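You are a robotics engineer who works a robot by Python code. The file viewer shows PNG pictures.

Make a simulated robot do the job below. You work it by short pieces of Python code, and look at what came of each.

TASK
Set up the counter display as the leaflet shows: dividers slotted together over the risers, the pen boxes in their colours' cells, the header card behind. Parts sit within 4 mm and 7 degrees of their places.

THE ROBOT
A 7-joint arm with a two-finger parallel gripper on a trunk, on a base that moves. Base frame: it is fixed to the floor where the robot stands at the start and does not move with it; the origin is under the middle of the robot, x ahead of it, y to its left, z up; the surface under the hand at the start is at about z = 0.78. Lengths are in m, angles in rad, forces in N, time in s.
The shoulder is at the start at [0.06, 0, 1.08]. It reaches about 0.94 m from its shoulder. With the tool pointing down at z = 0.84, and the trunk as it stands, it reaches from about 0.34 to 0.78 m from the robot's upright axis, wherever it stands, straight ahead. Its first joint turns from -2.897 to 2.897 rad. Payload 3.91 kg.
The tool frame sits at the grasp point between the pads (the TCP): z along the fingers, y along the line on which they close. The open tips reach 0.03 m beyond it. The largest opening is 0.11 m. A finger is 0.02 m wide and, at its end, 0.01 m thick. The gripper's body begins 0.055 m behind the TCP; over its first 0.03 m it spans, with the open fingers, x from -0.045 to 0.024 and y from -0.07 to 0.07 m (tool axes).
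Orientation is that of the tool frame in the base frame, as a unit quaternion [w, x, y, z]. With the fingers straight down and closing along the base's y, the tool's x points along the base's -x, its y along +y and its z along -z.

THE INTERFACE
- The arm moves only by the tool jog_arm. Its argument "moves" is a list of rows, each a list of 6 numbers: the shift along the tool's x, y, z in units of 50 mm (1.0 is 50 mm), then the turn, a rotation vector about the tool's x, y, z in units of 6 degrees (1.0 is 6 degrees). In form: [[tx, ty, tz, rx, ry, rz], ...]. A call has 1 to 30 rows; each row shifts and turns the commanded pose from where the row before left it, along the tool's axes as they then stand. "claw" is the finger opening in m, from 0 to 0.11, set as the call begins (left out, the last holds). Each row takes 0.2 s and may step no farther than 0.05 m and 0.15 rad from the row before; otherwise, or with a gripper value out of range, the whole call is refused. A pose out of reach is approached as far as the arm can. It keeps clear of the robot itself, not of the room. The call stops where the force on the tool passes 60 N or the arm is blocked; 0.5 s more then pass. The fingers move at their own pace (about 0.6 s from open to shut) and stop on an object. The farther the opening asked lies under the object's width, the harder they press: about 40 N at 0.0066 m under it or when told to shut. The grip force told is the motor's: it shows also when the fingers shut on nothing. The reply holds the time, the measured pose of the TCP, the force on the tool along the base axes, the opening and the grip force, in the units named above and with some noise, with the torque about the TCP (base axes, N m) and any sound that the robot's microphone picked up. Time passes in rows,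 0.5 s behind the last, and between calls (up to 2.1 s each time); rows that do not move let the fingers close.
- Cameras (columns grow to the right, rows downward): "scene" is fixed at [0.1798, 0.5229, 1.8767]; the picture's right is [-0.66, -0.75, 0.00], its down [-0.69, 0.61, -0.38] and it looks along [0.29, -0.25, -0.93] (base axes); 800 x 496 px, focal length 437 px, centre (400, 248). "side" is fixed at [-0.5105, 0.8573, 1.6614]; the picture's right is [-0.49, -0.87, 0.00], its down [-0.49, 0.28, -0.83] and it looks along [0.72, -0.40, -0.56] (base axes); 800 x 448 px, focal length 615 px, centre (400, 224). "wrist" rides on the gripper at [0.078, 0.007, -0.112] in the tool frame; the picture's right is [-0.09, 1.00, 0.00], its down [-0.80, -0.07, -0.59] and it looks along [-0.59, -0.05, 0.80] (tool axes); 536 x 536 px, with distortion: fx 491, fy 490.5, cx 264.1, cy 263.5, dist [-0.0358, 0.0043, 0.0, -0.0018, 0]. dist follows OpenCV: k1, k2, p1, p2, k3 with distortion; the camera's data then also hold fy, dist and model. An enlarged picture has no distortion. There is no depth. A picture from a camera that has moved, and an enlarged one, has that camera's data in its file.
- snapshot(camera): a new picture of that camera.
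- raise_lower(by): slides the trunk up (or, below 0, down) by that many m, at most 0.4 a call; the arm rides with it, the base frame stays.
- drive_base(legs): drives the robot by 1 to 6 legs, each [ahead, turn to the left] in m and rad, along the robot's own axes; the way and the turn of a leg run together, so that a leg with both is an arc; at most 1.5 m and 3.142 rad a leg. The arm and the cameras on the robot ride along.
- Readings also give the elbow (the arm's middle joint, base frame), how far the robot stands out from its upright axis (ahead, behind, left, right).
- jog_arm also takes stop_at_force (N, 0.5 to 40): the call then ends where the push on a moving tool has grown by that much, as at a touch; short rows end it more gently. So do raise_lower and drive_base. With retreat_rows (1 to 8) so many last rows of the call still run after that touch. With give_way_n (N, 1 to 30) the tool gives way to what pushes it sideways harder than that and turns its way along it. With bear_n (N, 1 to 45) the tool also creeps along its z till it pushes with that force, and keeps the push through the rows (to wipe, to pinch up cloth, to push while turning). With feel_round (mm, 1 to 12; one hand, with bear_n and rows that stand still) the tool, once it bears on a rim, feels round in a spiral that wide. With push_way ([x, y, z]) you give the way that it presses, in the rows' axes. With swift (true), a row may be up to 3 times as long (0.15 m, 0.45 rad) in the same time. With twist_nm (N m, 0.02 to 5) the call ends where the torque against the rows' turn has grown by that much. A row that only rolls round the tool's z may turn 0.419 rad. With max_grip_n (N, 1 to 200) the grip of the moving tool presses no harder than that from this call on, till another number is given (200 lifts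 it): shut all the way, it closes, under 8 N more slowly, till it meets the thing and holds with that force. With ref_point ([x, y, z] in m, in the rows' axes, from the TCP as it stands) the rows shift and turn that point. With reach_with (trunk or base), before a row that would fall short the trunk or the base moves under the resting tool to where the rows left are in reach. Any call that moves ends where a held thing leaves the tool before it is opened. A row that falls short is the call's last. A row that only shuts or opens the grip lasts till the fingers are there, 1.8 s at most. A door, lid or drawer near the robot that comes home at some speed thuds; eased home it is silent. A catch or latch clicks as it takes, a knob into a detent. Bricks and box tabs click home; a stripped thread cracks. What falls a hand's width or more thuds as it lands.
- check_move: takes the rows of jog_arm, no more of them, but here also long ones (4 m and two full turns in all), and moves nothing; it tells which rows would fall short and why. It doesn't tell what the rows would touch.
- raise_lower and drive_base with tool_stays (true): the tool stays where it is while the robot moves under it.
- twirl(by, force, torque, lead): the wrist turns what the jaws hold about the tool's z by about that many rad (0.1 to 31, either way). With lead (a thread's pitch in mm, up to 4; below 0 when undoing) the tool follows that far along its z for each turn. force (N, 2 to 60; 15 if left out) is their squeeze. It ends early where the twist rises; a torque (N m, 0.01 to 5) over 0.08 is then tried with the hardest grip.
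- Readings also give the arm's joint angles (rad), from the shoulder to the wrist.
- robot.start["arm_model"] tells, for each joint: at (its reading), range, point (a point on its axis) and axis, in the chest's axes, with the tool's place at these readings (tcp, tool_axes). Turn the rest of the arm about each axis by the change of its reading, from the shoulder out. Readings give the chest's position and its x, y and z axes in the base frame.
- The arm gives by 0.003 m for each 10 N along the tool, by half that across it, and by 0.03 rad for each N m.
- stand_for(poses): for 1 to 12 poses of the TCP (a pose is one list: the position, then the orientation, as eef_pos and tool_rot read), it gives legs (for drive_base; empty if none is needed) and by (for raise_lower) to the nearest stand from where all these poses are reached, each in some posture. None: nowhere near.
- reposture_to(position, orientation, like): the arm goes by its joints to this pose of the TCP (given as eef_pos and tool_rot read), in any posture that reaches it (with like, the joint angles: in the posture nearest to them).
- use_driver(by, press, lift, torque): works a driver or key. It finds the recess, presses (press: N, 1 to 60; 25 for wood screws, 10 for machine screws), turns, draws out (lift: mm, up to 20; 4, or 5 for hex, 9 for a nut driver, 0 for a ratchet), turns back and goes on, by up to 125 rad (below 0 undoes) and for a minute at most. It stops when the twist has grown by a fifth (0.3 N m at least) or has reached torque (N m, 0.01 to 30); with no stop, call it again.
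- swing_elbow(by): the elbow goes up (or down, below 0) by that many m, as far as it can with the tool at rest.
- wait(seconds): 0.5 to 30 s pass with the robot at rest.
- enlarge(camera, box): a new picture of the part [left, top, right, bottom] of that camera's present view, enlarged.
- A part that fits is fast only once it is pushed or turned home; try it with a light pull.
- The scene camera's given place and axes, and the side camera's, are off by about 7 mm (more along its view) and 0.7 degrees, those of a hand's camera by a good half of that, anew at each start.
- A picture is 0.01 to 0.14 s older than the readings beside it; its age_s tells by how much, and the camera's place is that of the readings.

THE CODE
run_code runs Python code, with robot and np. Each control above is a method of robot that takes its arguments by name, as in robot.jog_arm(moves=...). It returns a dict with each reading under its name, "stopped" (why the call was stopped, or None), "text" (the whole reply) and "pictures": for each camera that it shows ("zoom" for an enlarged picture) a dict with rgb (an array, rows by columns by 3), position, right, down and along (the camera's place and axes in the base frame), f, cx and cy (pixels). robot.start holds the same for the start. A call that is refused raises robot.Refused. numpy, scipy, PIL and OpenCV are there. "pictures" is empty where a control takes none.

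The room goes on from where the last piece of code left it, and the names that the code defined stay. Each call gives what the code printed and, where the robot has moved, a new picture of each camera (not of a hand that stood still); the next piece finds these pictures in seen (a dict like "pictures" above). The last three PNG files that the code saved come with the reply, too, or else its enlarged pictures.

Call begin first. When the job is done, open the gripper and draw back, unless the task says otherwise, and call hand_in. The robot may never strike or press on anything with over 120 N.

Request:
begin()

```text
The code runs in /workdir/runs/start0.
t: 0.0
eef_pos: [0.4588, 0.0407, 1.1118]
tool_rot: [0.0, 0.001, 1.0, 0.0]
ft_force: [-0.1, 0.4, 0.5]
ft_torque: [0.0, -0.01, -0.01]
finger_gap: 0.11
gripper_force: 0.1
joint angles: [-0.243, 0.106, -0.148, 1.972, 0.017, 1.065, 0.086]
elbow: [0.1376, 0.0141, 1.4525]
trunk travel left (down, up): [-0.525, 0.085]
robot x, y, heading: [0.002, 0.0008, 0.005]
stands out: [0.506, 0.25, 0.261, 0.258]
chest position: [0.0013, -0.0006, 1.0798]
chest axes: [[1.0, 0.0, 0.0], [0.0, 1.0, -0.0001], [0.0, 0.0001, 1.0]]
at 0 s; pictures: scene, wrist, side
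```

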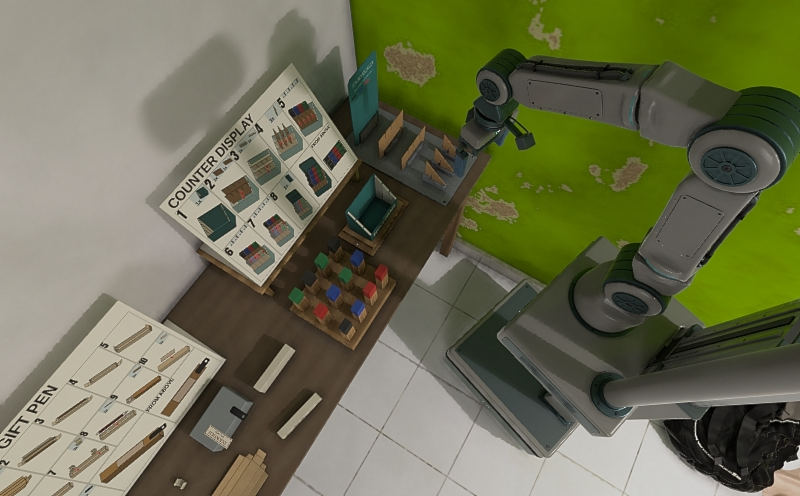

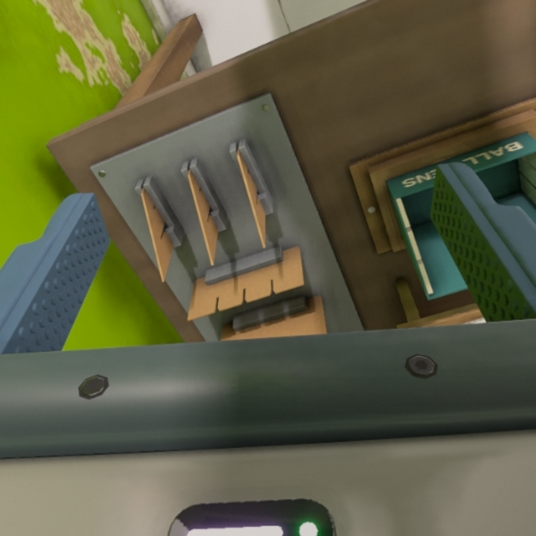

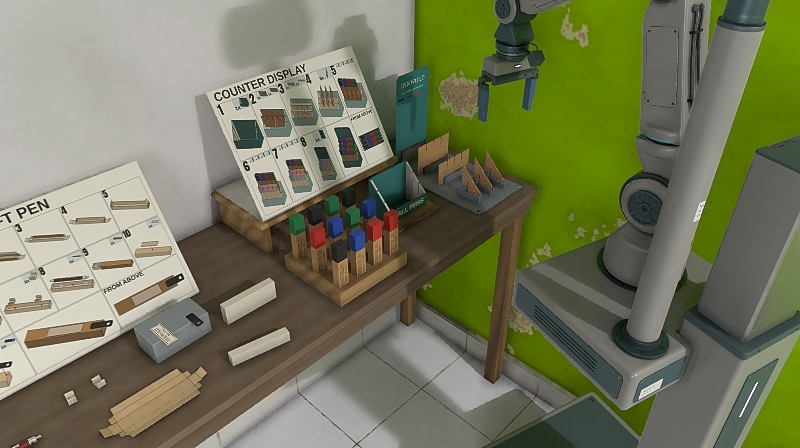

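```python
from PIL import Image
print(robot.start.keys())
print(robot.start['arm_model'])
def sv(p,name):
    Image.fromarray(np.asarray(p['rgb']).astype(np.uint8)).save(name)
r=robot.enlarge(camera='side',box=[200,40,410,230]); sv(r['pictures']['zoom'],'a.png')
print(r['pictures']['zoom']['rgb'].shape, r['text'])
r=robot.enlarge(camera='scene',box=[150,55,370,295]); sv(r['pictures']['zoom'],'b.png')
```

```text
dict_keys(['stopped', 'text', 't', 'eef_pos', 'tool_rot', 'ft_force', 'ft_torque', 'finger_gap', 'gripper_force', 'joint angles', 'elbow', 'trunk travel left (down, up)', 'robot x, y, heading', 'stands out', 'chest position', 'chest axes', 'pictures', 'arm_model'])
{'at': [-0.24312, 0.10629, -0.14923, 1.97152, 0.01815, 1.065, 0.08604], 'range': [[-2.86234, 2.86234], [-1.46608, 2.05949], [-2.56563, 2.56563], [0.03491, 2.56563], [-2.86234, 2.86234], [-2.00713, 2.00713], [-3.00197, 3.00197]], 'point': [[0.06, -0.0001, -0.1599], [0.06, -0.0001, 0.0001], [0.0717, 0.0028, 0.1134], [0.1365, 0.0131, 0.374], [0.2523, 0.0238, 0.3528], [0.4597, 0.0417, 0.2375], [0.4597, 0.0417, 0.1675]], 'axis': [[0.0, 0.0001, -1.0], [-0.2408, 0.9706, 0.0001], [0.1029, 0.0255, 0.9944], [-0.0947, 0.9954, -0.0157], [0.8716, 0.0753, -0.4845], [-0.086, 0.9963, 0.0002], [0.0001, 0.0002, -1.0]], 'slides': [False, False, False, False, False, False, False], 'tcp': [0.4597, 0.0417, 0.0325], 'tool_axes': [[-1.0, 0.0, -0.0001], [0.0, 1.0, 0.0002], [0.0001, 0.0002, -1.0]]}
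(448, 800, 3) 2.36 times; it has an f, cx and cy of its own
at 0 s; pictures: a.png, b.png
```

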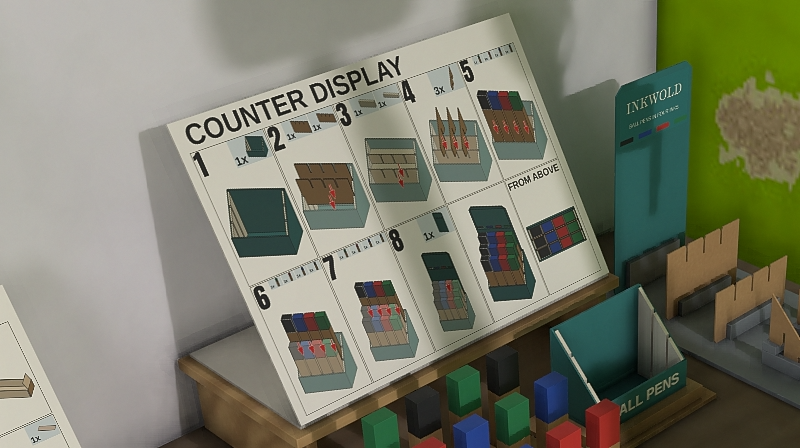

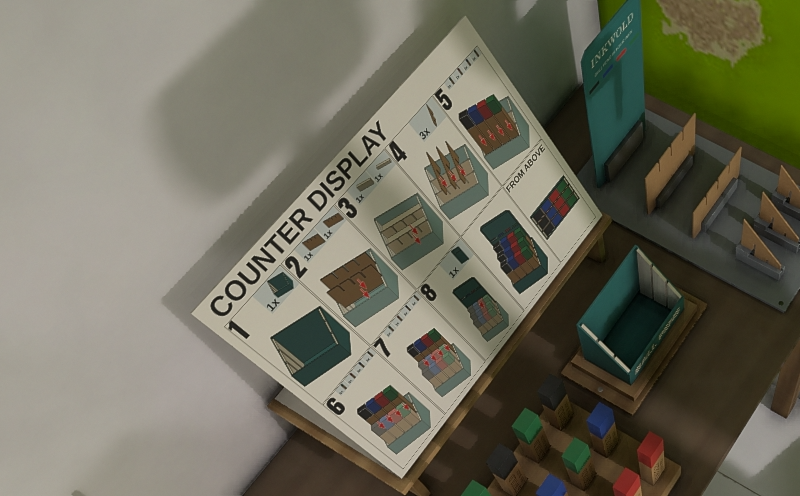

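```python
def zoom(cam,box,name):
    r=robot.enlarge(camera=cam,box=box); sv(r['pictures']['zoom'],name); return r['pictures']['zoom']
zoom('side',[215,85,305,155],'a.png');zoom('side',[275,60,375,135],'b.png');zoom('side',[235,135,335,215],'c.png')
```

```text
at 0 s; pictures: a.png, b.png, c.png
```

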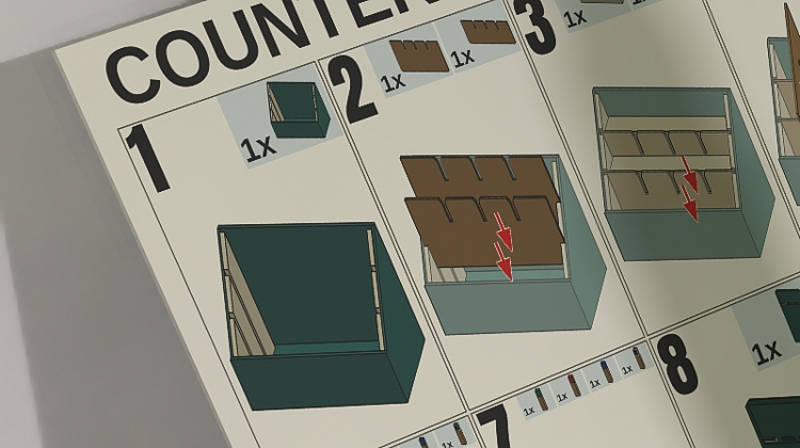

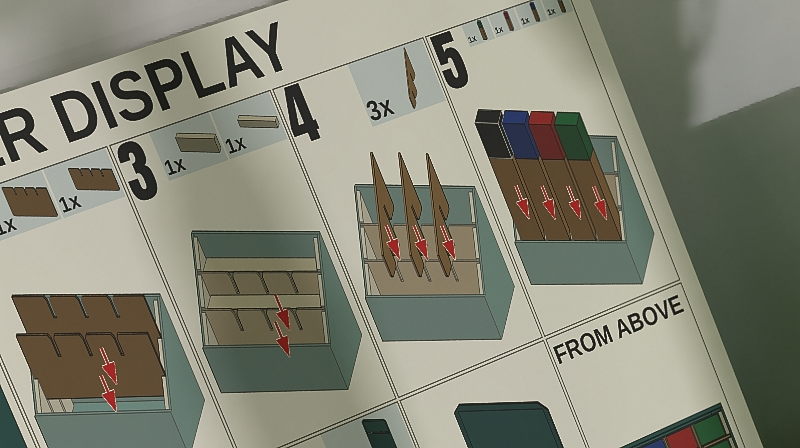

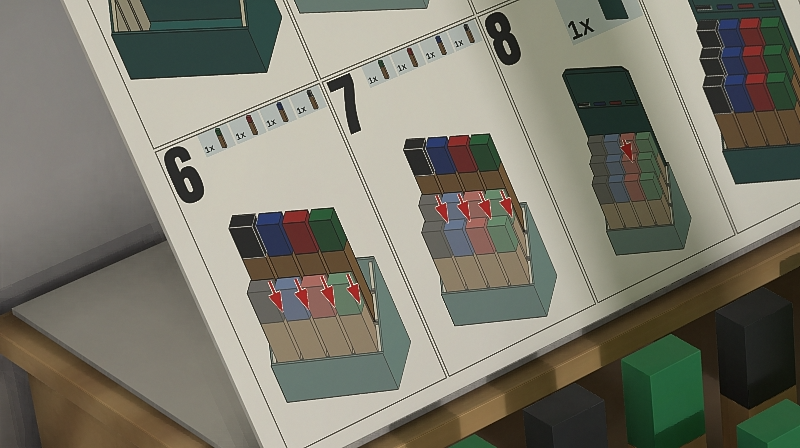

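```python
zoom('side',[310,105,400,180],'a.png');zoom('scene',[190,140,290,250],'b.png');zoom('scene',[260,85,355,210],'c.png')
```

```text
at 0 s; pictures: a.png, b.png, c.png
```

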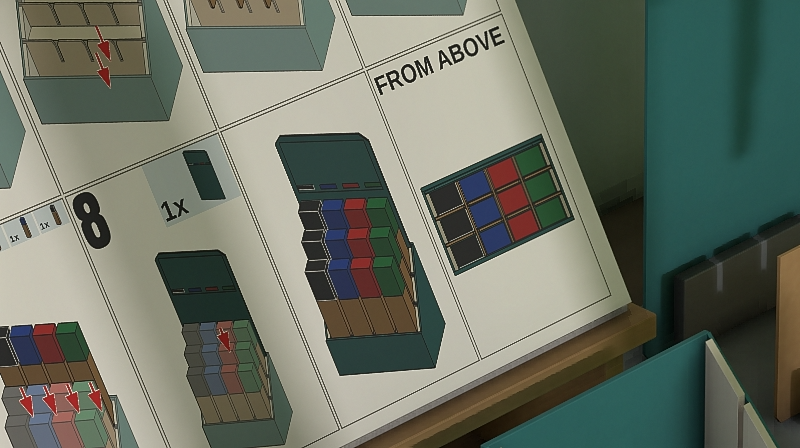

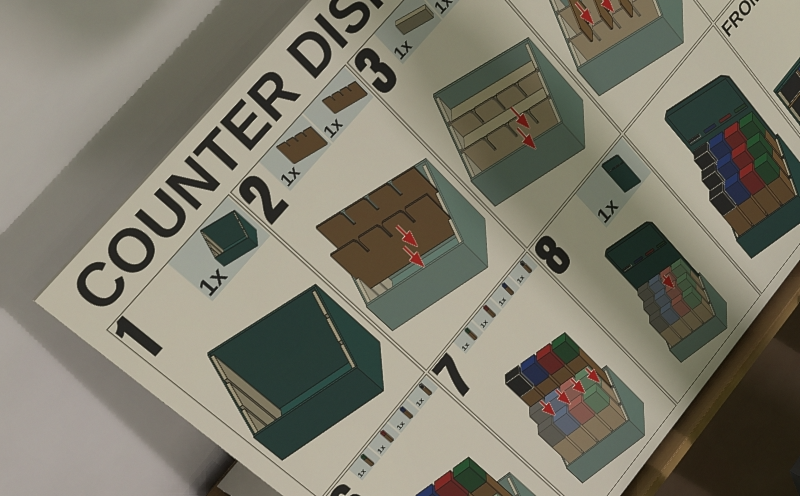

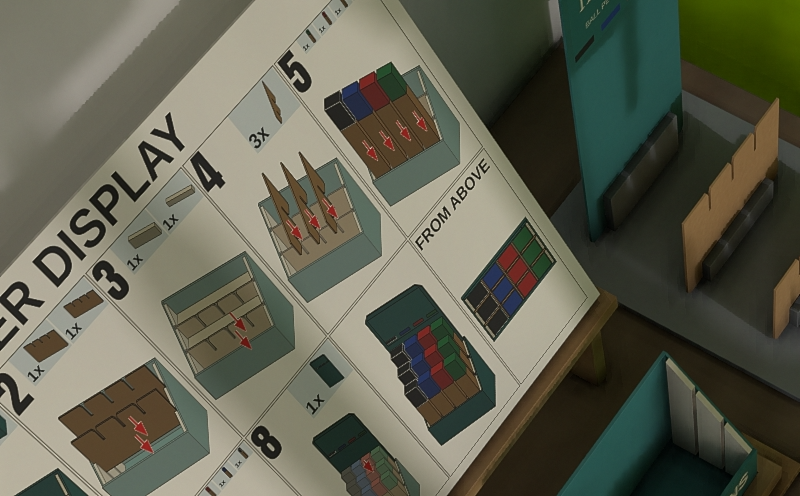

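```python
zoom('side',[355,130,455,235],'a.png');zoom('side',[390,115,540,225],'b.png');zoom('side',[200,265,320,375],'c.png')
```

```text
at 0 s; pictures: a.png, b.png, c.png
```

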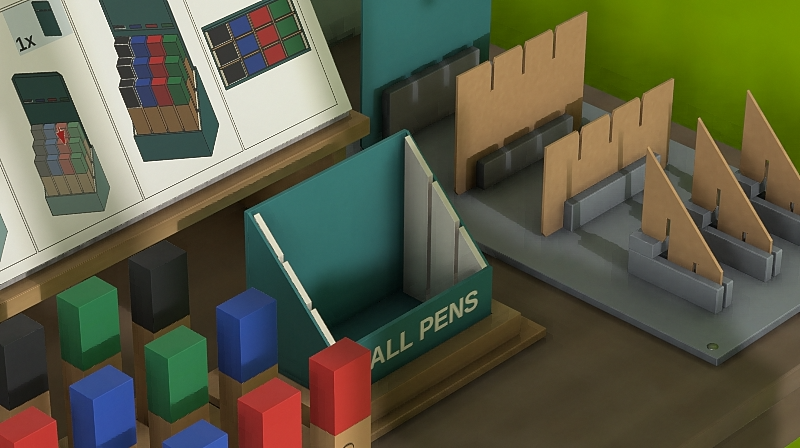

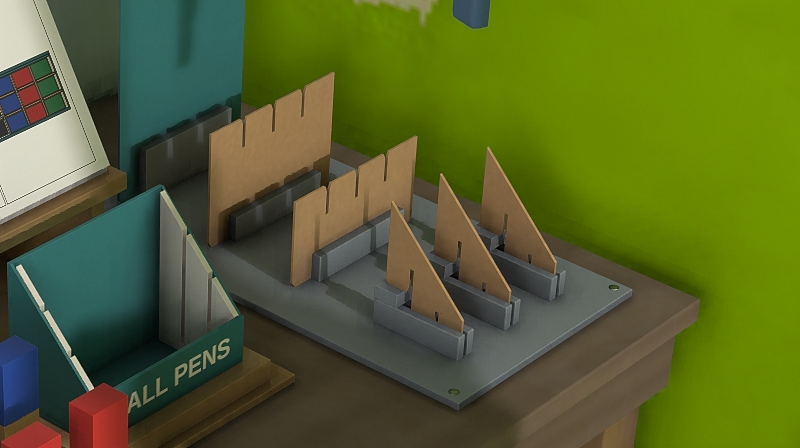

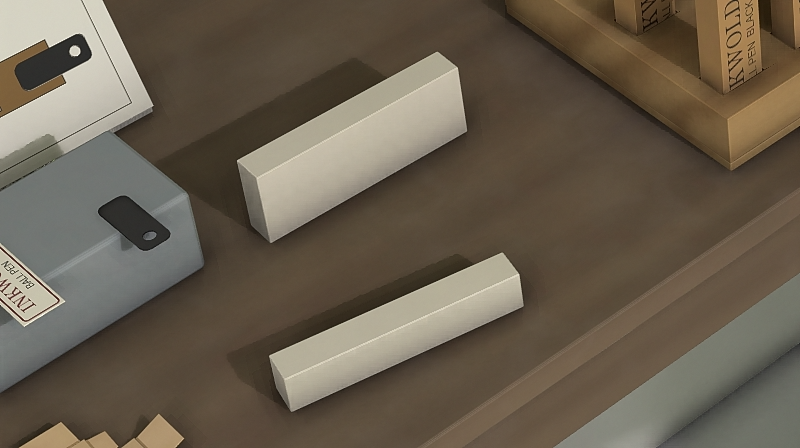

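```python
zoom('scene',[330,165,420,255],'a.png');zoom('scene',[340,90,490,215],'b.png');zoom('scene',[275,230,405,355],'c.png')
```

```text
at 0 s; pictures: a.png, b.png, c.png
```

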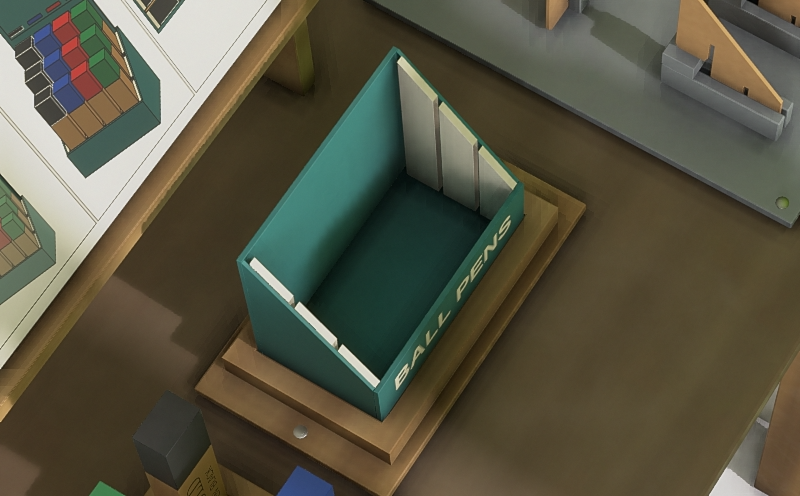

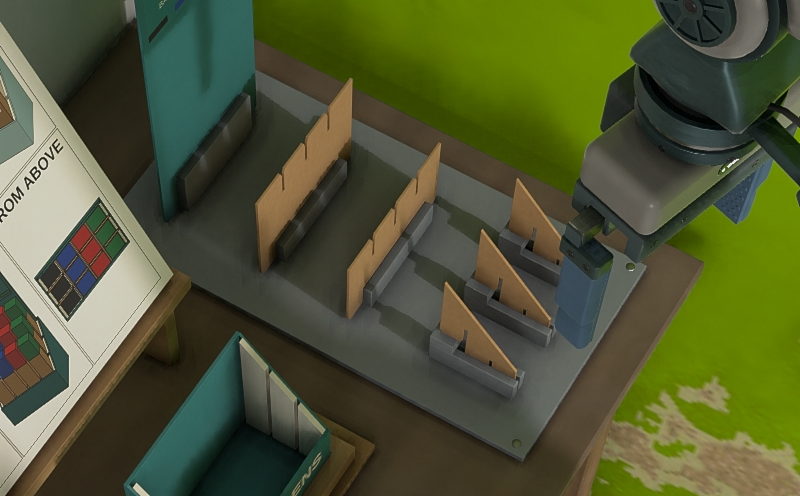

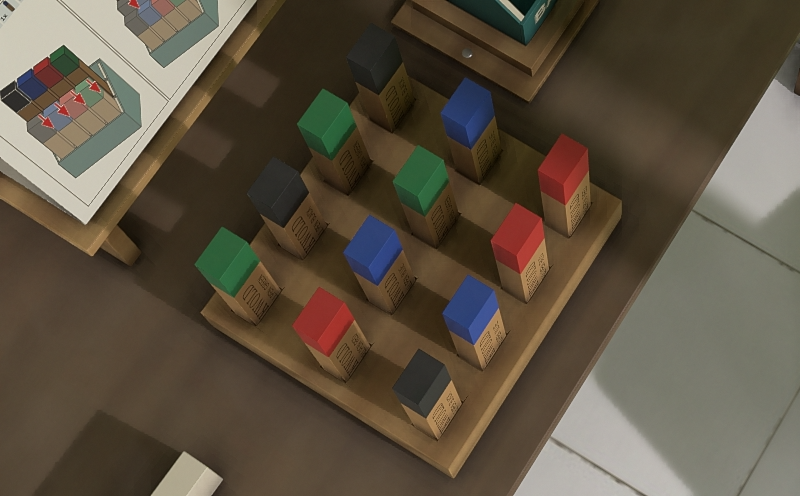

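```python
import cv2
from scipy.spatial.transform import Rotation as Rot
np.set_printoptions(precision=4,suppress=True,linewidth=150)
P0=robot.start['pictures']
for k,v in P0.items(): print(k,{a:b for a,b in v.items() if a!='rgb'})
def ray(p,u,v):
    f=p['f']; fy=p.get('fy',f)
    if p.get('dist') is not None:
        K=np.array([[f,0,p['cx']],[0,fy,p['cy']],[0,0,1.]])
        x,y=cv2.undistortPoints(np.array([[[u,v]]],float),K,np.array(p['dist'],float))[0,0]
    else: x,y=(u-p['cx'])/f,(v-p['cy'])/fy
    d=x*np.array(p['right'])+y*np.array(p['down'])+np.array(p['along'])
    return np.array(p['position'],float),d/np.linalg.norm(d)
def onz(p,u,v,z):
    o,d=ray(p,u,v); return o+d*(z-o[2])/d[2]
def tri(obs):
    A=np.zeros((3,3));b=np.zeros(3);rs=[]
    for p,u,v in obs:
        o,d=ray(p,u,v);M=np.eye(3)-np.outer(d,d);A+=M;b+=M@o;rs.append((o,M))
    X=np.linalg.solve(A,b)
    return X,np.array([np.linalg.norm(M@(X-o)) for o,M in rs])
def proj(p,X):
    X=np.atleast_2d(X)-np.array(p['position'])
    c=np.stack([X@np.array(p['right']),X@np.array(p['down']),X@np.array(p['along'])],1)
    f=p['f']; fy=p.get('fy',f)
    K=np.array([[f,0,p['cx']],[0,fy,p['cy']],[0,0,1.]])
    d=np.array(p['dist'],float) if p.get('dist') is not None else np.zeros(5)
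    return cv2.projectPoints(c,np.zeros(3),np.zeros(3),K,d)[0][:,0]
S1=zoom('side',[355,130,455,235],'a.png');C1=zoom('scene',[330,165,420,255],'b.png')
S2=zoom('side',[390,115,540,225],'a.png');C2=zoom('scene',[340,90,490,215],'b.png')
import os
os.remove('a.png');os.remove('b.png')
for n,a,b in [('tray BL top',(246,211),(238,261)),('tray BR top',(406,129),(396,46)),('tray FR top',(492,266),(523,186))]:
    print(n,tri([(S1,*a),(C1,*b)]))
for n,a,b in [('tall L',(209,134),(256,203)),('tall R',(333,72),(352,78)),('short L',(294,199),(347,270)),('short R',(416,136),(440,142)),('ld1',(392,202),(446,281)),('ld2',(441,174),(482,229)),('ld3',(488,147),(517,177)),('plate FL',(459,404),(523,457)),('plate FR',(632,290),(646,264)),('table corner',(699,298),(703,262))]:
    print(n,tri([(S2,*a),(C2,*b)]))
for n,a,b in [('riser tall',(247,298),(274,362)),('riser low',(259,343),(298,412)),('black front',(340,245),(346,324)),('red',(391,214),(382,269)),('green',(296,219),(296,294))]:
    print(n,tri([(P0['side'],*a),(P0['scene'],*b)]))
```

```text
scene {'position': array([0.1798, 0.5229, 1.8767]), 'right': array([-0.6607, -0.7507,  0.    ]), 'down': array([-0.6944,  0.6111, -0.3799]), 'along': array([ 0.2852, -0.251 , -0.925 ]), 'f': 437.0, 'cx': 400.0, 'cy': 248.0, 'age_s': 0.065}
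wrist {'position': array([0.3831, 0.0497, 1.2236]), 'right': array([ 0.0882,  0.9961, -0.0013]), 'down': array([ 0.8006, -0.0702,  0.5951]), 'along': array([ 0.5927, -0.0536, -0.8036]), 'f': 491.0, 'cx': 264.1, 'cy': 263.5, 'fy': 490.5, 'dist': array([-0.0358,  0.0043,  0.    , -0.0018,  0.    ]), 'model': 'radial', 'age_s': 0.056}
side {'position': array([-0.5105,  0.8573,  1.6614]), 'right': array([-0.4897, -0.8719,  0.    ]), 'down': array([-0.4906,  0.2755, -0.8267]), 'along': array([ 0.7208, -0.4048, -0.5627]), 'f': 615.4, 'cx': 400.0, 'cy': 224.0, 'age_s': 0.074}
tray BL top (array([0.6298, 0.3022, 0.9274]), array([0.0006, 0.0006]))
tray BR top (array([0.6673, 0.1788, 0.9287]), array([0.0011, 0.0011]))
tray FR top (array([0.6008, 0.1595, 0.8644]), array([0.0018, 0.0018]))
tall L (array([0.7471, 0.0974, 0.9067]), array([0.0015, 0.0015]))
tall R (array([ 0.781 , -0.0199,  0.9089]), array([0.0024, 0.0024]))
short L (array([0.6767, 0.0766, 0.8863]), array([0.0025, 0.0025]))
short R (array([ 0.7139, -0.0435,  0.8841]), array([0.0028, 0.0028]))
ld1 (array([0.6193, 0.0404, 0.9017]), array([0.002, 0.002]))
ld2 (array([ 0.6327, -0.0055,  0.9031]), array([0.0027, 0.0027]))
ld3 (array([ 0.6474, -0.0524,  0.9036]), array([0.0031, 0.0031]))
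plate FL (array([0.5192, 0.0528, 0.8114]), array([0.0024, 0.0024]))
plate FR (array([ 0.5736, -0.1238,  0.8129]), array([0.0036, 0.0036]))
table corner (array([ 0.5485, -0.1592,  0.8092]), array([0.0043, 0.0043]))
riser tall (array([0.4864, 0.6561, 0.8168]), array([0.0042, 0.0042]))
riser low (array([0.359 , 0.6774, 0.8096]), array([0.0011, 0.0011]))
black front (array([0.4143, 0.4744, 0.9341]), array([0.001, 0.001]))
red (array([0.4579, 0.3342, 0.9383]), array([0.0012, 0.0012]))
green (array([0.5405, 0.5171, 0.9369]), array([0.0022, 0.0022]))
at 0 s; pictures: 017_zoom.png, 018_zoom.png, 019_zoom.png
```

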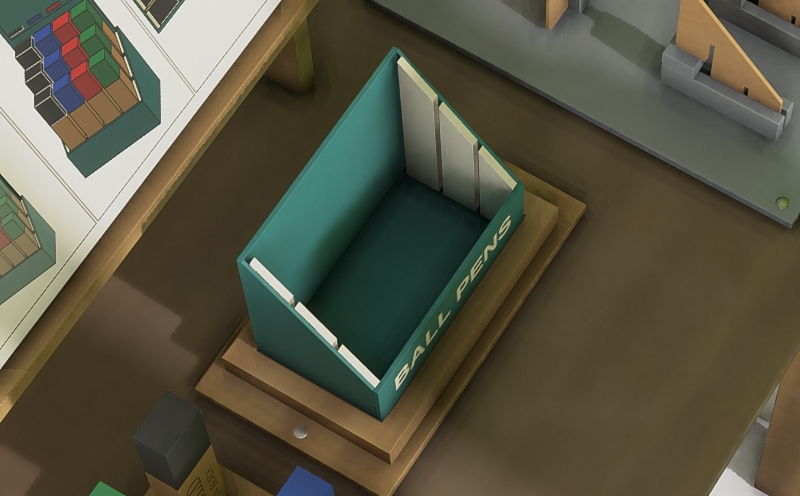

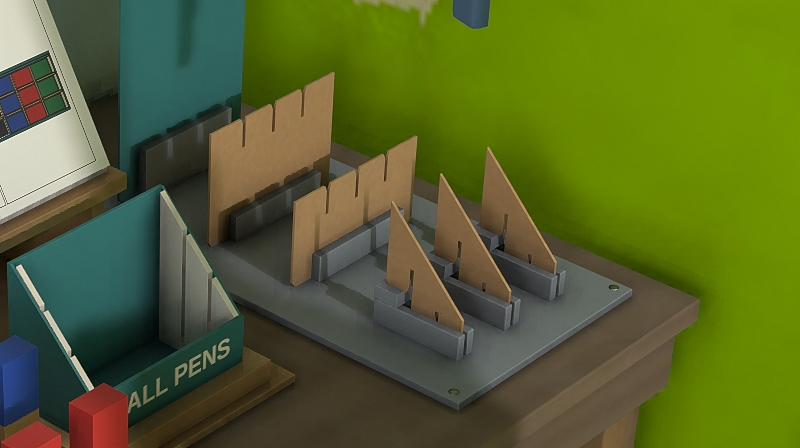

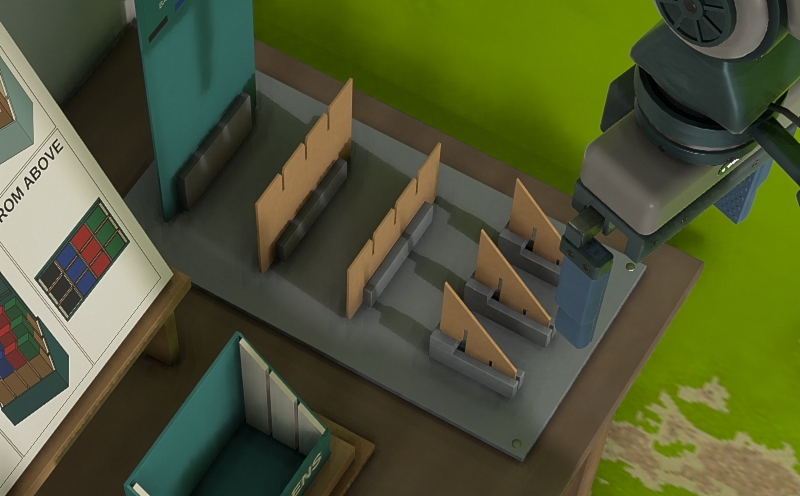

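```python
TH=np.radians(17)
def uv(X): 
    X=np.asarray(X,float);c,s=np.cos(TH),np.sin(TH);return np.array([c*X[0]+s*X[1],-s*X[0]+c*X[1],X[2]])
def xy(U):
    U=np.asarray(U,float);c,s=np.cos(TH),np.sin(TH);return np.array([c*U[0]-s*U[1],s*U[0]+c*U[1],U[2]])
sc=P0['scene']
for n,p,z in [('wall1',(455,240),0),('wall2',(530,279),0),('leg',(444,253),0),('base FL',(447,355),0.2),('base FR',(525,280),0.2),('base BL',(545,457),0.2),('bag',(665,440),0.15),('bag2',(720,490),0.15)]:
    X=onz(sc,*p,z);print(n,X,uv(X))
def Rdown(yaw):
    c,s=np.cos(yaw),np.sin(yaw)
    return np.array([[-c,-s,0],[-s,c,0],[0,0,-1.]])
def quat(R):
    q=Rot.from_matrix(R).as_quat();return [q[3],q[0],q[1],q[2]]
def Rq(q): return Rot.from_quat([q[1],q[2],q[3],q[0]]).as_matrix()
S3=zoom('side',[340,55,480,200],'a.png');C3=zoom('scene',[320,40,420,160],'b.png')
zoom('scene',[400,220,800,496],'c.png')
ps=[list(xy(U))+quat(Rdown(TH+np.pi/2)) for U in [(0.811,-0.185,1.05),(0.811,-0.185,1.18),(0.656,0.485,0.83),(0.543,0.545,0.82),(0.655,0.04,0.9),(0.69,0.04,1.2),(0.535,0.19,0.93)]]
print(robot.stand_for(poses=ps)['text'])
```

```text
wall1 [ 0.6188 -0.2062  0.    ] [ 0.5315 -0.3781  0.    ]
wall2 [ 0.2575 -0.3267  0.    ] [ 0.1507 -0.3877  0.    ]
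leg [ 0.6053 -0.1225  0.    ] [ 0.5431 -0.2941  0.    ]
base FL [0.2525 0.223  0.2   ] [0.3066 0.1394 0.2   ]
base FR [ 0.2596 -0.2179  0.2   ] [ 0.1846 -0.2843  0.2   ]
base BL [-0.2234  0.208   0.2   ] [-0.1528  0.2643  0.2   ]
bag [-0.4852 -0.1693  0.15  ] [-0.5135 -0.0201  0.15  ]
bag2 [-0.7071 -0.1802  0.15  ] [-0.7288  0.0344  0.15  ]
legs: [[0.0, 0.321], [0.2372, 0.0], [0.0, -0.321]]
by: 0.0
at 0 s; pictures: scene, wrist, side, a.png, b.png, c.png
```

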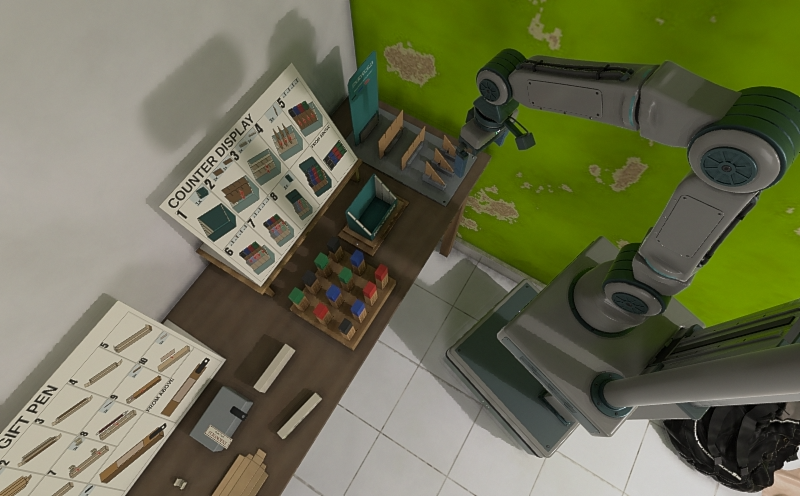

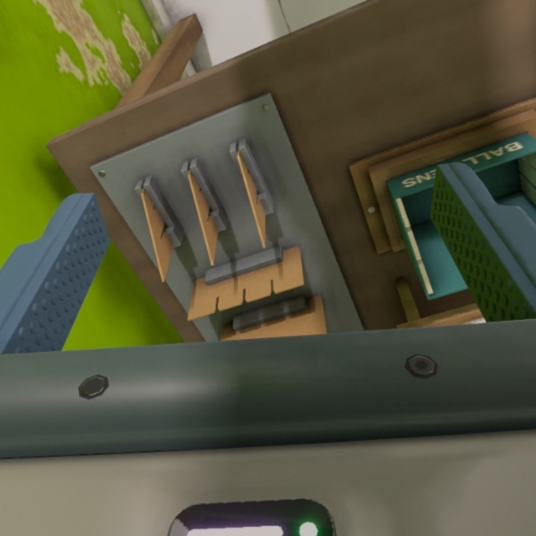

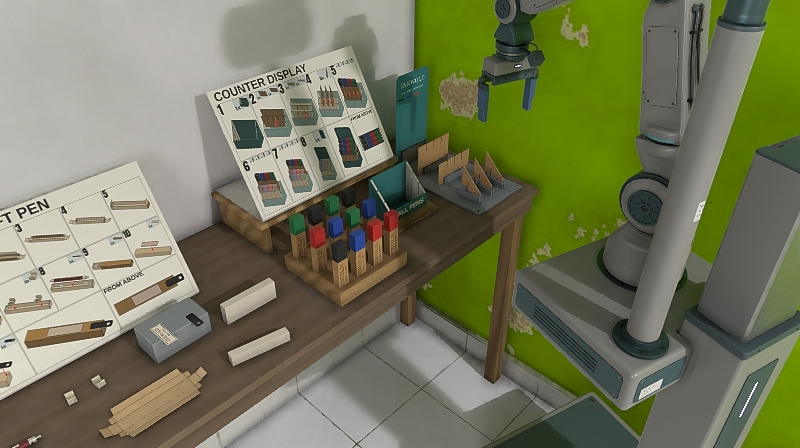

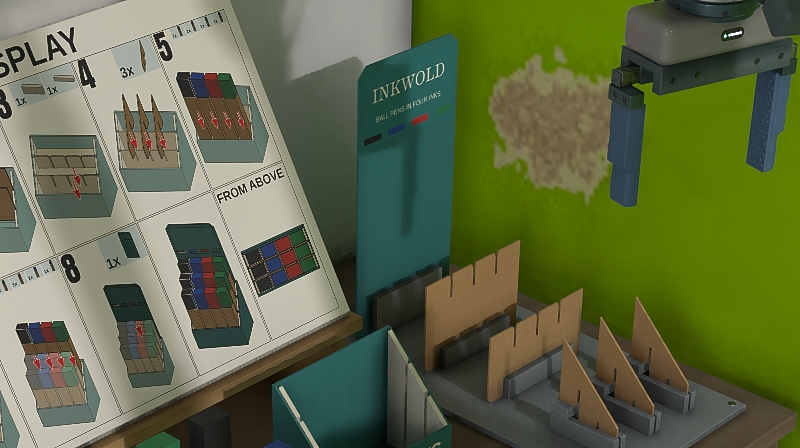

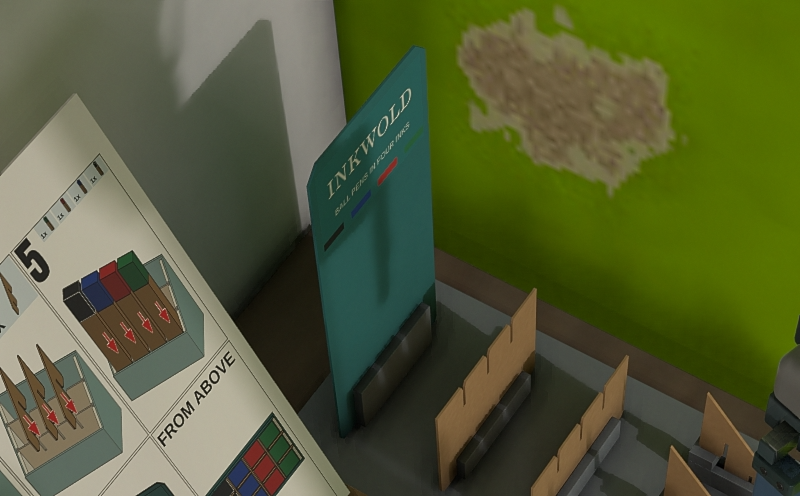

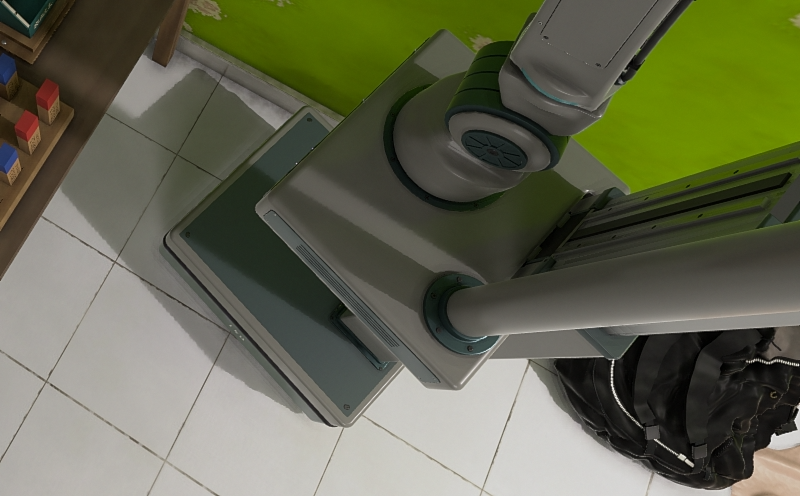

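```python
r=robot.drive_base(legs=[[0,0.58],[0.175,0],[0,-0.285]])
print(r['text'])
for i in range(3):
    r=robot.wait(seconds=0.5);print(r['eef_pos'],r['tool_rot'],r['robot x, y, heading'],r['ft_force'])
```

```text
t: 4.4
eef_pos: [0.5736, 0.2709, 1.112]
tool_rot: [0.0, -0.149, 0.989, 0.0]
ft_force: [0.5, 0.2, -0.1]
ft_torque: [0.05, -0.01, -0.02]
finger_gap: 0.11
gripper_force: 0.1
joint angles: [-0.243, 0.108, -0.148, 1.97, 0.017, 1.065, 0.086]
elbow: [0.2722, 0.1486, 1.453]
trunk travel left (down, up): [-0.525, 0.085]
robot x, y, heading: [0.149, 0.096, 0.295]
stands out: [0.506, 0.25, 0.261, 0.258]
chest position: [0.1463, 0.0953, 1.0793]
chest axes: [[0.9556, 0.2946, 0.0], [-0.2946, 0.9556, -0.0001], [0.0, 0.0001, 1.0]]
[0.5736, 0.271, 1.112] [0.0, -0.15, 0.989, 0.0] [0.149, 0.096, 0.297] [-1.1, 0.6, -0.6]
[0.5736, 0.2708, 1.112] [0.0, -0.149, 0.989, 0.0] [0.149, 0.096, 0.295] [-0.4, 0.5, 0.5]
[0.5737, 0.2707, 1.112] [0.0, -0.149, 0.989, 0.0] [0.149, 0.096, 0.295] [-0.7, 0.1, -0.1]
at 6 s; pictures: scene, wrist, side
```

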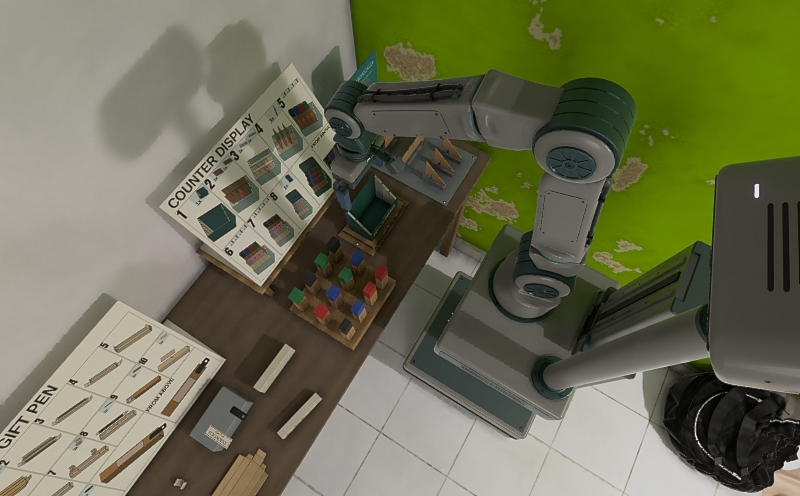

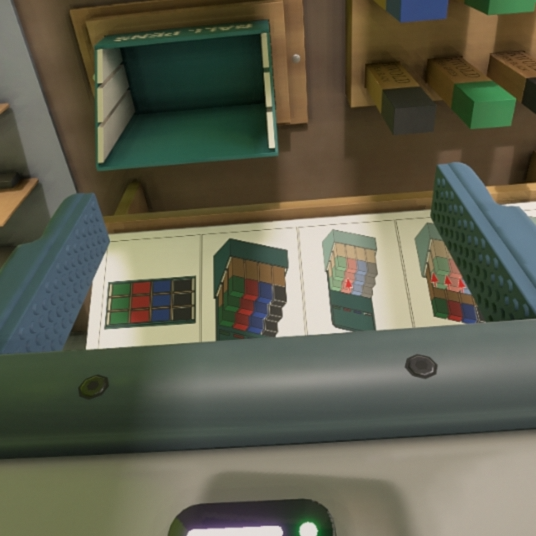

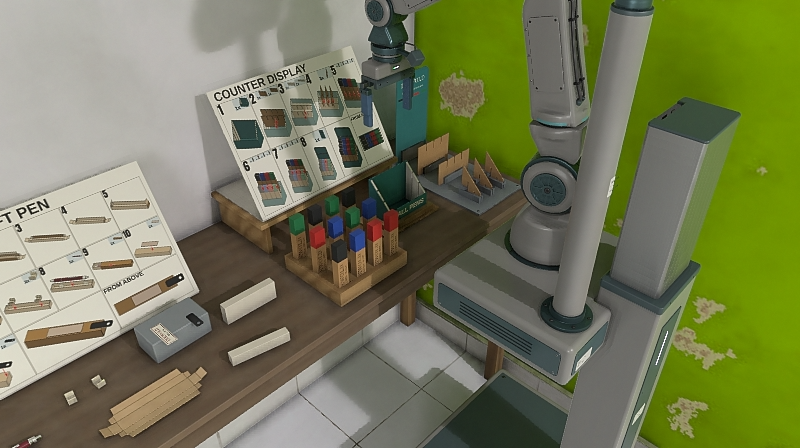

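```python
last=r
RT=Rot.from_euler('z',TH).as_matrix()   # table -> base
def cur():
    return np.array(last['eef_pos'],float),Rq(last['tool_rot'])
def rows_to(p0,R0,p1,R1,step=0.04,astep=0.12,n=None):
    rv=Rot.from_matrix(R0.T@R1).as_rotvec()
    if n is None: n=max(1,int(np.ceil(max(np.linalg.norm(p1-p0)/step,np.linalg.norm(rv)/astep))))
    rows=[];R=R0.copy();dR=Rot.from_rotvec(rv/n).as_matrix()
    for i in range(n):
        rows.append(list(R.T@((p1-p0)/n)/0.05)+list(rv/n/np.radians(6)));R=R@dR
    return rows
def jog(rows,**kw):
    global last
    for i in range(0,len(rows),30):
        last=robot.jog_arm(moves=[[float(x) for x in w] for w in rows[i:i+30]],**kw)
        if last['stopped']: print('STOPPED:',last['stopped']);break
    return last
def st(tag=''):
    p,R=cur();Rt=RT.T@R
    yaw=np.degrees(np.arctan2(-Rt[0,1],Rt[1,1]))
    print(tag,'U',uv(p),'yaw %.2f'%yaw,'z',Rt[:,2],'F',RT.T@np.array(last['ft_force']),'gap',last['finger_gap'],'grip',last['gripper_force'])
def RD(deg): return Rdown(TH+np.radians(deg))
def go(U,R=None,step=0.04,astep=0.12,**kw):
    p,R0=cur()
    if R is None: R=R0
    return jog(rows_to(p,R0,xy(U),R,step,astep),**kw)
go((0.66,0.04,1.06),RD(0));st();print(last['text'])
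go((0.66,0.04,1.06),RD(0));st()
w=last['pictures']['wrist'];print({a:repr(b) for a,b in w.items() if a!='rgb'}); print(w['right'][0])
```

```text
U [0.6607 0.0409 1.0596] yaw 0.25 z [-0.0017  0.0023 -1.    ] F [0.0585 0.1913 0.3   ] gap 0.11 grip 0.1
t: 6.8
eef_pos: [0.6199, 0.2323, 1.0596]
tool_rot: [-0.001, -0.15, 0.989, 0.001]
ft_force: [0.0, 0.2, 0.3]
ft_torque: [0.04, -0.02, 0.03]
finger_gap: 0.11
gripper_force: 0.1
joint angles: [-0.143, 0.246, -0.192, 1.958, 0.059, 0.944, -0.079]
elbow: [0.3218, 0.1626, 1.4396]
joints allow a turn about the tool's z of: [4.014, -3.142]
trunk travel left (down, up): [-0.525, 0.085]
robot x, y, heading: [0.149, 0.096, 0.295]
stands out: [0.54, 0.25, 0.261, 0.258]
chest position: [0.146, 0.0953, 1.0794]
chest axes: [[0.9557, 0.2942, 0.0002], [-0.2942, 0.9557, -0.0002], [-0.0003, 0.0001, 1.0]]
 U [0.6593 0.0394 1.0607] yaw -0.20 z [ 0.  0. -1.] F [ 0.3691 -0.8448 -0.3   ] gap 0.11 grip 0.1
Traceback (most recent call last):
  File "code9", line 30, in <module>
    w=last['pictures']['wrist'];print({a:repr(b) for a,b in w.items() if a!='rgb'}); print(w['right'][0])
      ~~~~~~~~~~~~~~~~^^^^^^^^^
KeyError: 'wrist'
at 7 s; pictures: scene, wrist, side
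```

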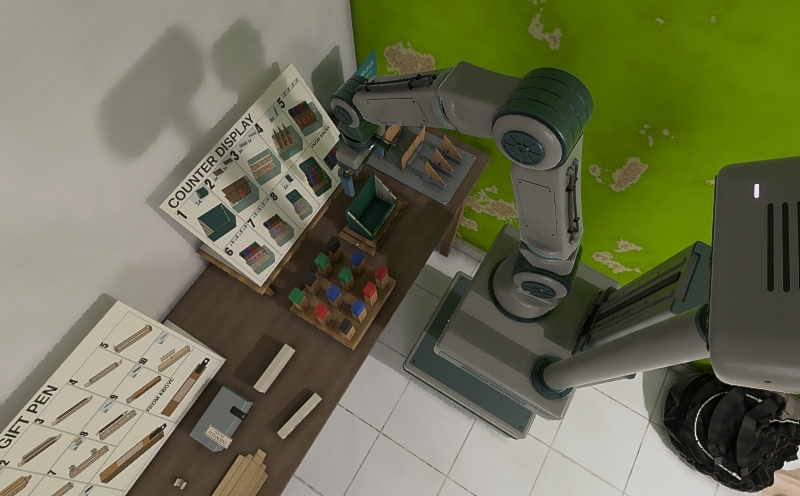

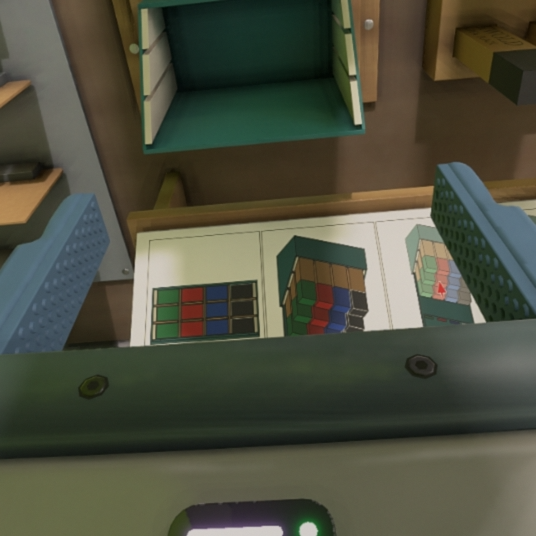

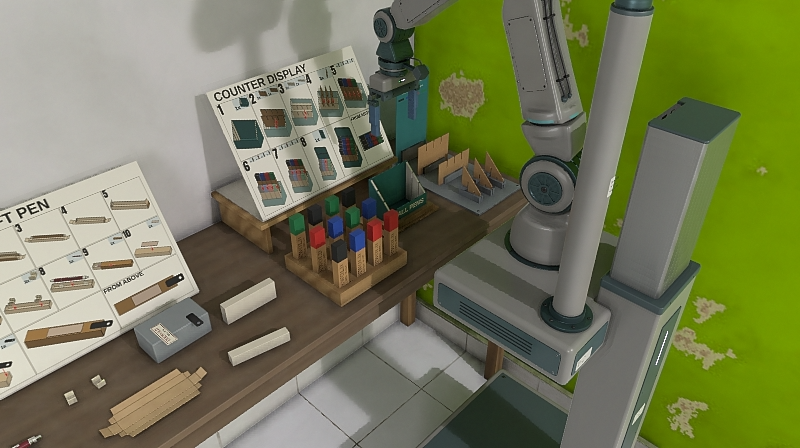

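```python
def wait(s=0.5):
    global last
    last=robot.wait(seconds=s);return last
wait();st('w');wait();st('w')
jog([[0]*6]);st('zero');jog([[0]*6]);st('zero')
for d in [0.02,0.02,-0.02,-0.02,0.01,0.01,-0.01,-0.01]:
    jog([[0,d,0,0,0,0]]);st(d);wait();st('   w')
jog([[0.8,0,0,0,0,0]]);st('back 40');wait();st();wait();st()
w=robot.snapshot(camera='wrist')['pictures']['wrist'];print({a:repr(b) for a,b in w.items() if a!='rgb'}); print(w['right'][0],w['position'][0])
```

```text
w U [0.6593 0.0395 1.0605] yaw -0.32 z [ 0.  0. -1.] F [0.0798 0.603  0.4   ] gap 0.11 grip 0.1
w U [0.6593 0.0395 1.0605] yaw -0.32 z [ 0.  0. -1.] F [ 0.0743 -0.441   0.    ] gap 0.11 grip 0.0
zero U [0.6594 0.0394 1.0605] yaw -0.32 z [ 0.  0. -1.] F [-0.3691  0.8448  0.2   ] gap 0.11 grip 0.1
zero U [0.6594 0.0394 1.0605] yaw -0.32 z [ 0.  0. -1.] F [ 0.2869 -0.0877 -0.3   ] gap 0.11 grip 0.1
0.02 U [0.6576 0.0414 1.0611] yaw -0.32 z [ 0.  0. -1.] F [ 0.2443 -0.9112 -0.1   ] gap 0.11 grip 0.2
   w U [0.6576 0.0413 1.0611] yaw -0.32 z [ 0.  0. -1.] F [ 0.2418  0.4489 -0.5   ] gap 0.11 grip 0.2
0.02 U [0.6593 0.0429 1.0612] yaw -0.32 z [ 0.  0. -1.] F [ 0.053  -0.8528 -0.8   ] gap 0.11 grip 0.1
   w U [0.6593 0.0429 1.0613] yaw -0.32 z [ 0.  0. -1.] F [ 0.1328 -0.2497 -0.9   ] gap 0.11 grip 0.0
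-0.02 U [0.6597 0.0417 1.0603] yaw -0.20 z [ 0.  0. -1.] F [-0.0743  0.441  -0.1   ] gap 0.11 grip 0.2
   w U [0.6596 0.0417 1.0603] yaw -0.32 z [ 0.  0. -1.] F [ 0.3825 -0.1169 -1.2   ] gap 0.11 grip 0.0
-0.02 U [0.6594 0.0395 1.0602] yaw -0.20 z [ 0.  0. -1.] F [ 0.4648 -0.8741 -0.2   ] gap 0.11 grip 0.0
   w U [0.6594 0.0396 1.0602] yaw -0.32 z [ 0.  0. -1.] F [1.0282 0.6268 0.4   ] gap 0.11 grip 0.1
0.01 U [0.6594 0.0396 1.0602] yaw -0.32 z [ 0.  0. -1.] F [-0.1249 -0.0664  0.3   ] gap 0.11 grip 0.1
   w U [0.6594 0.0396 1.0602] yaw -0.32 z [ 0.  0. -1.] F [-0.0079  0.3161 -0.1   ] gap 0.11 grip 0.0
0.01 U [0.6589 0.0414 1.0607] yaw -0.32 z [ 0.  0. -1.] F [ 0.4995  0.2656 -0.2   ] gap 0.11 grip 0.0
   w U [0.6589 0.0415 1.0607] yaw -0.32 z [ 0.  0. -1.] F [-1.0385  1.0495 -0.2   ] gap 0.11 grip 0.0
-0.01 U [0.6592 0.0408 1.06  ] yaw -0.20 z [ 0.  0. -1.] F [-0.0585 -0.1913 -0.4   ] gap 0.11 grip 0.1
   w U [0.6592 0.0407 1.06  ] yaw -0.32 z [ 0.  0. -1.] F [-0.0134 -0.7279 -0.5   ] gap 0.11 grip 0.1
-0.01 U [0.6592 0.0407 1.06  ] yaw -0.32 z [ 0.  0. -1.] F [-0.0079  0.3161 -0.7   ] gap 0.11 grip 0.2
   w U [0.6592 0.0407 1.06  ] yaw -0.32 z [ 0.  0. -1.] F [-1.3017  0.1888 -0.7   ] gap 0.11 grip 0.1
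back 40 U [0.6185 0.0403 1.0594] yaw -0.32 z [ 0.  0. -1.] F [0.279  0.2284 0.2   ] gap 0.11 grip 0.1
 U [0.619  0.0403 1.0593] yaw -0.32 z [ 0.  0. -1.] F [-0.5445  0.2711 -0.1   ] gap 0.11 grip 0.1
 U [0.6193 0.0394 1.0598] yaw -0.32 z [ 0.  0. -1.] F [-0.8978  0.4836 -0.6   ] gap 0.11 grip 0.1
{'position': 'array([0.5052, 0.2033, 1.1715])', 'right': 'array([-0.2014,  0.9795, -0.0001])', 'down': 'array([0.7872, 0.1619, 0.595 ])', 'along': 'array([ 0.5828,  0.1197, -0.8037])', 'f': '491.0', 'cx': '264.1', 'cy': '263.5', 'fy': '490.5', 'dist': 'array([-0.0358,  0.0043,  0.    , -0.0018,  0.    ])', 'model': "'radial'", 'age_s': '0.054'}
-0.2014 0.5052
at 18 s; pictures: scene, wrist, side
```

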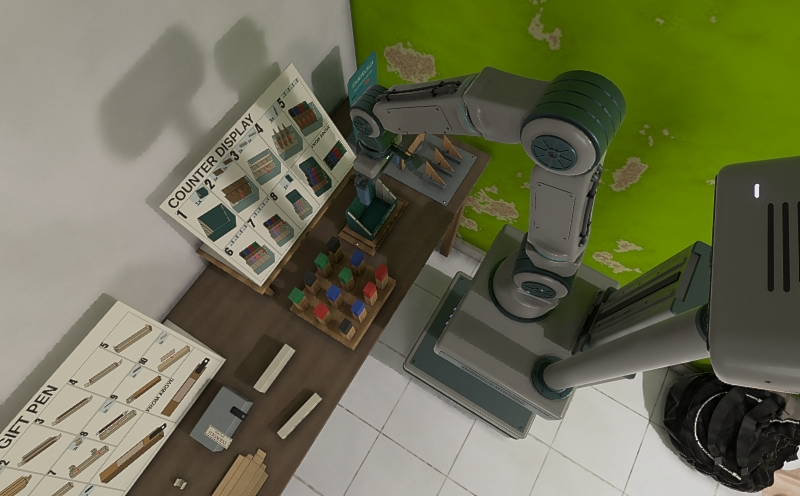

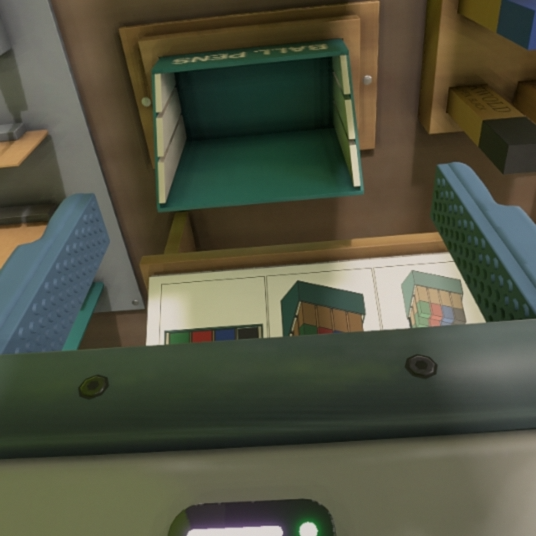

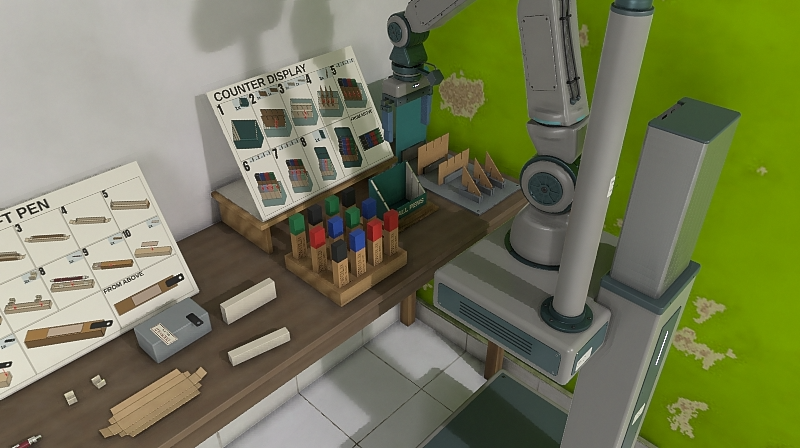

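```python
import time
t0=time.time()
z=zoom('wrist',[130,10,380,260],'a.png');print({a:b for a,b in z.items() if a!='rgb'},z['rgb'].shape,time.time()-t0)
z2=zoom('wrist',[0,0,134,134],'b.png');print({a:b for a,b in z2.items() if a!='rgb'})
z2=zoom('wrist',[134,0,268,134],'b.png');print({a:b for a,b in z2.items() if a!='rgb'})
print(wait()['t'])
```

```text
{'position': array([0.5052, 0.2033, 1.1715]), 'right': array([-0.2014,  0.9795, -0.0001]), 'down': array([0.7872, 0.1619, 0.595 ]), 'along': array([ 0.5828,  0.1197, -0.8037]), 'f': 1038.7, 'cx': 286.6, 'cy': 543.4, 'age_s': 0.054} (536, 536, 3) 1.2506794929504395
{'position': array([0.5052, 0.2033, 1.1715]), 'right': array([-0.2014,  0.9795, -0.0001]), 'down': array([0.7872, 0.1619, 0.595 ]), 'along': array([ 0.5828,  0.1197, -0.8037]), 'f': 1901.0, 'cx': 1039.9, 'cy': 1039.8, 'age_s': 0.054}
{'position': array([0.5052, 0.2033, 1.1715]), 'right': array([-0.2014,  0.9795, -0.0001]), 'down': array([0.7872, 0.1619, 0.595 ]), 'along': array([ 0.5828,  0.1197, -0.8037]), 'f': 1923.1, 'cx': 516.8, 'cy': 1044.9, 'age_s': 0.054}
18.6
at 19 s; pictures: scene, wrist, side, a.png, b.png
```

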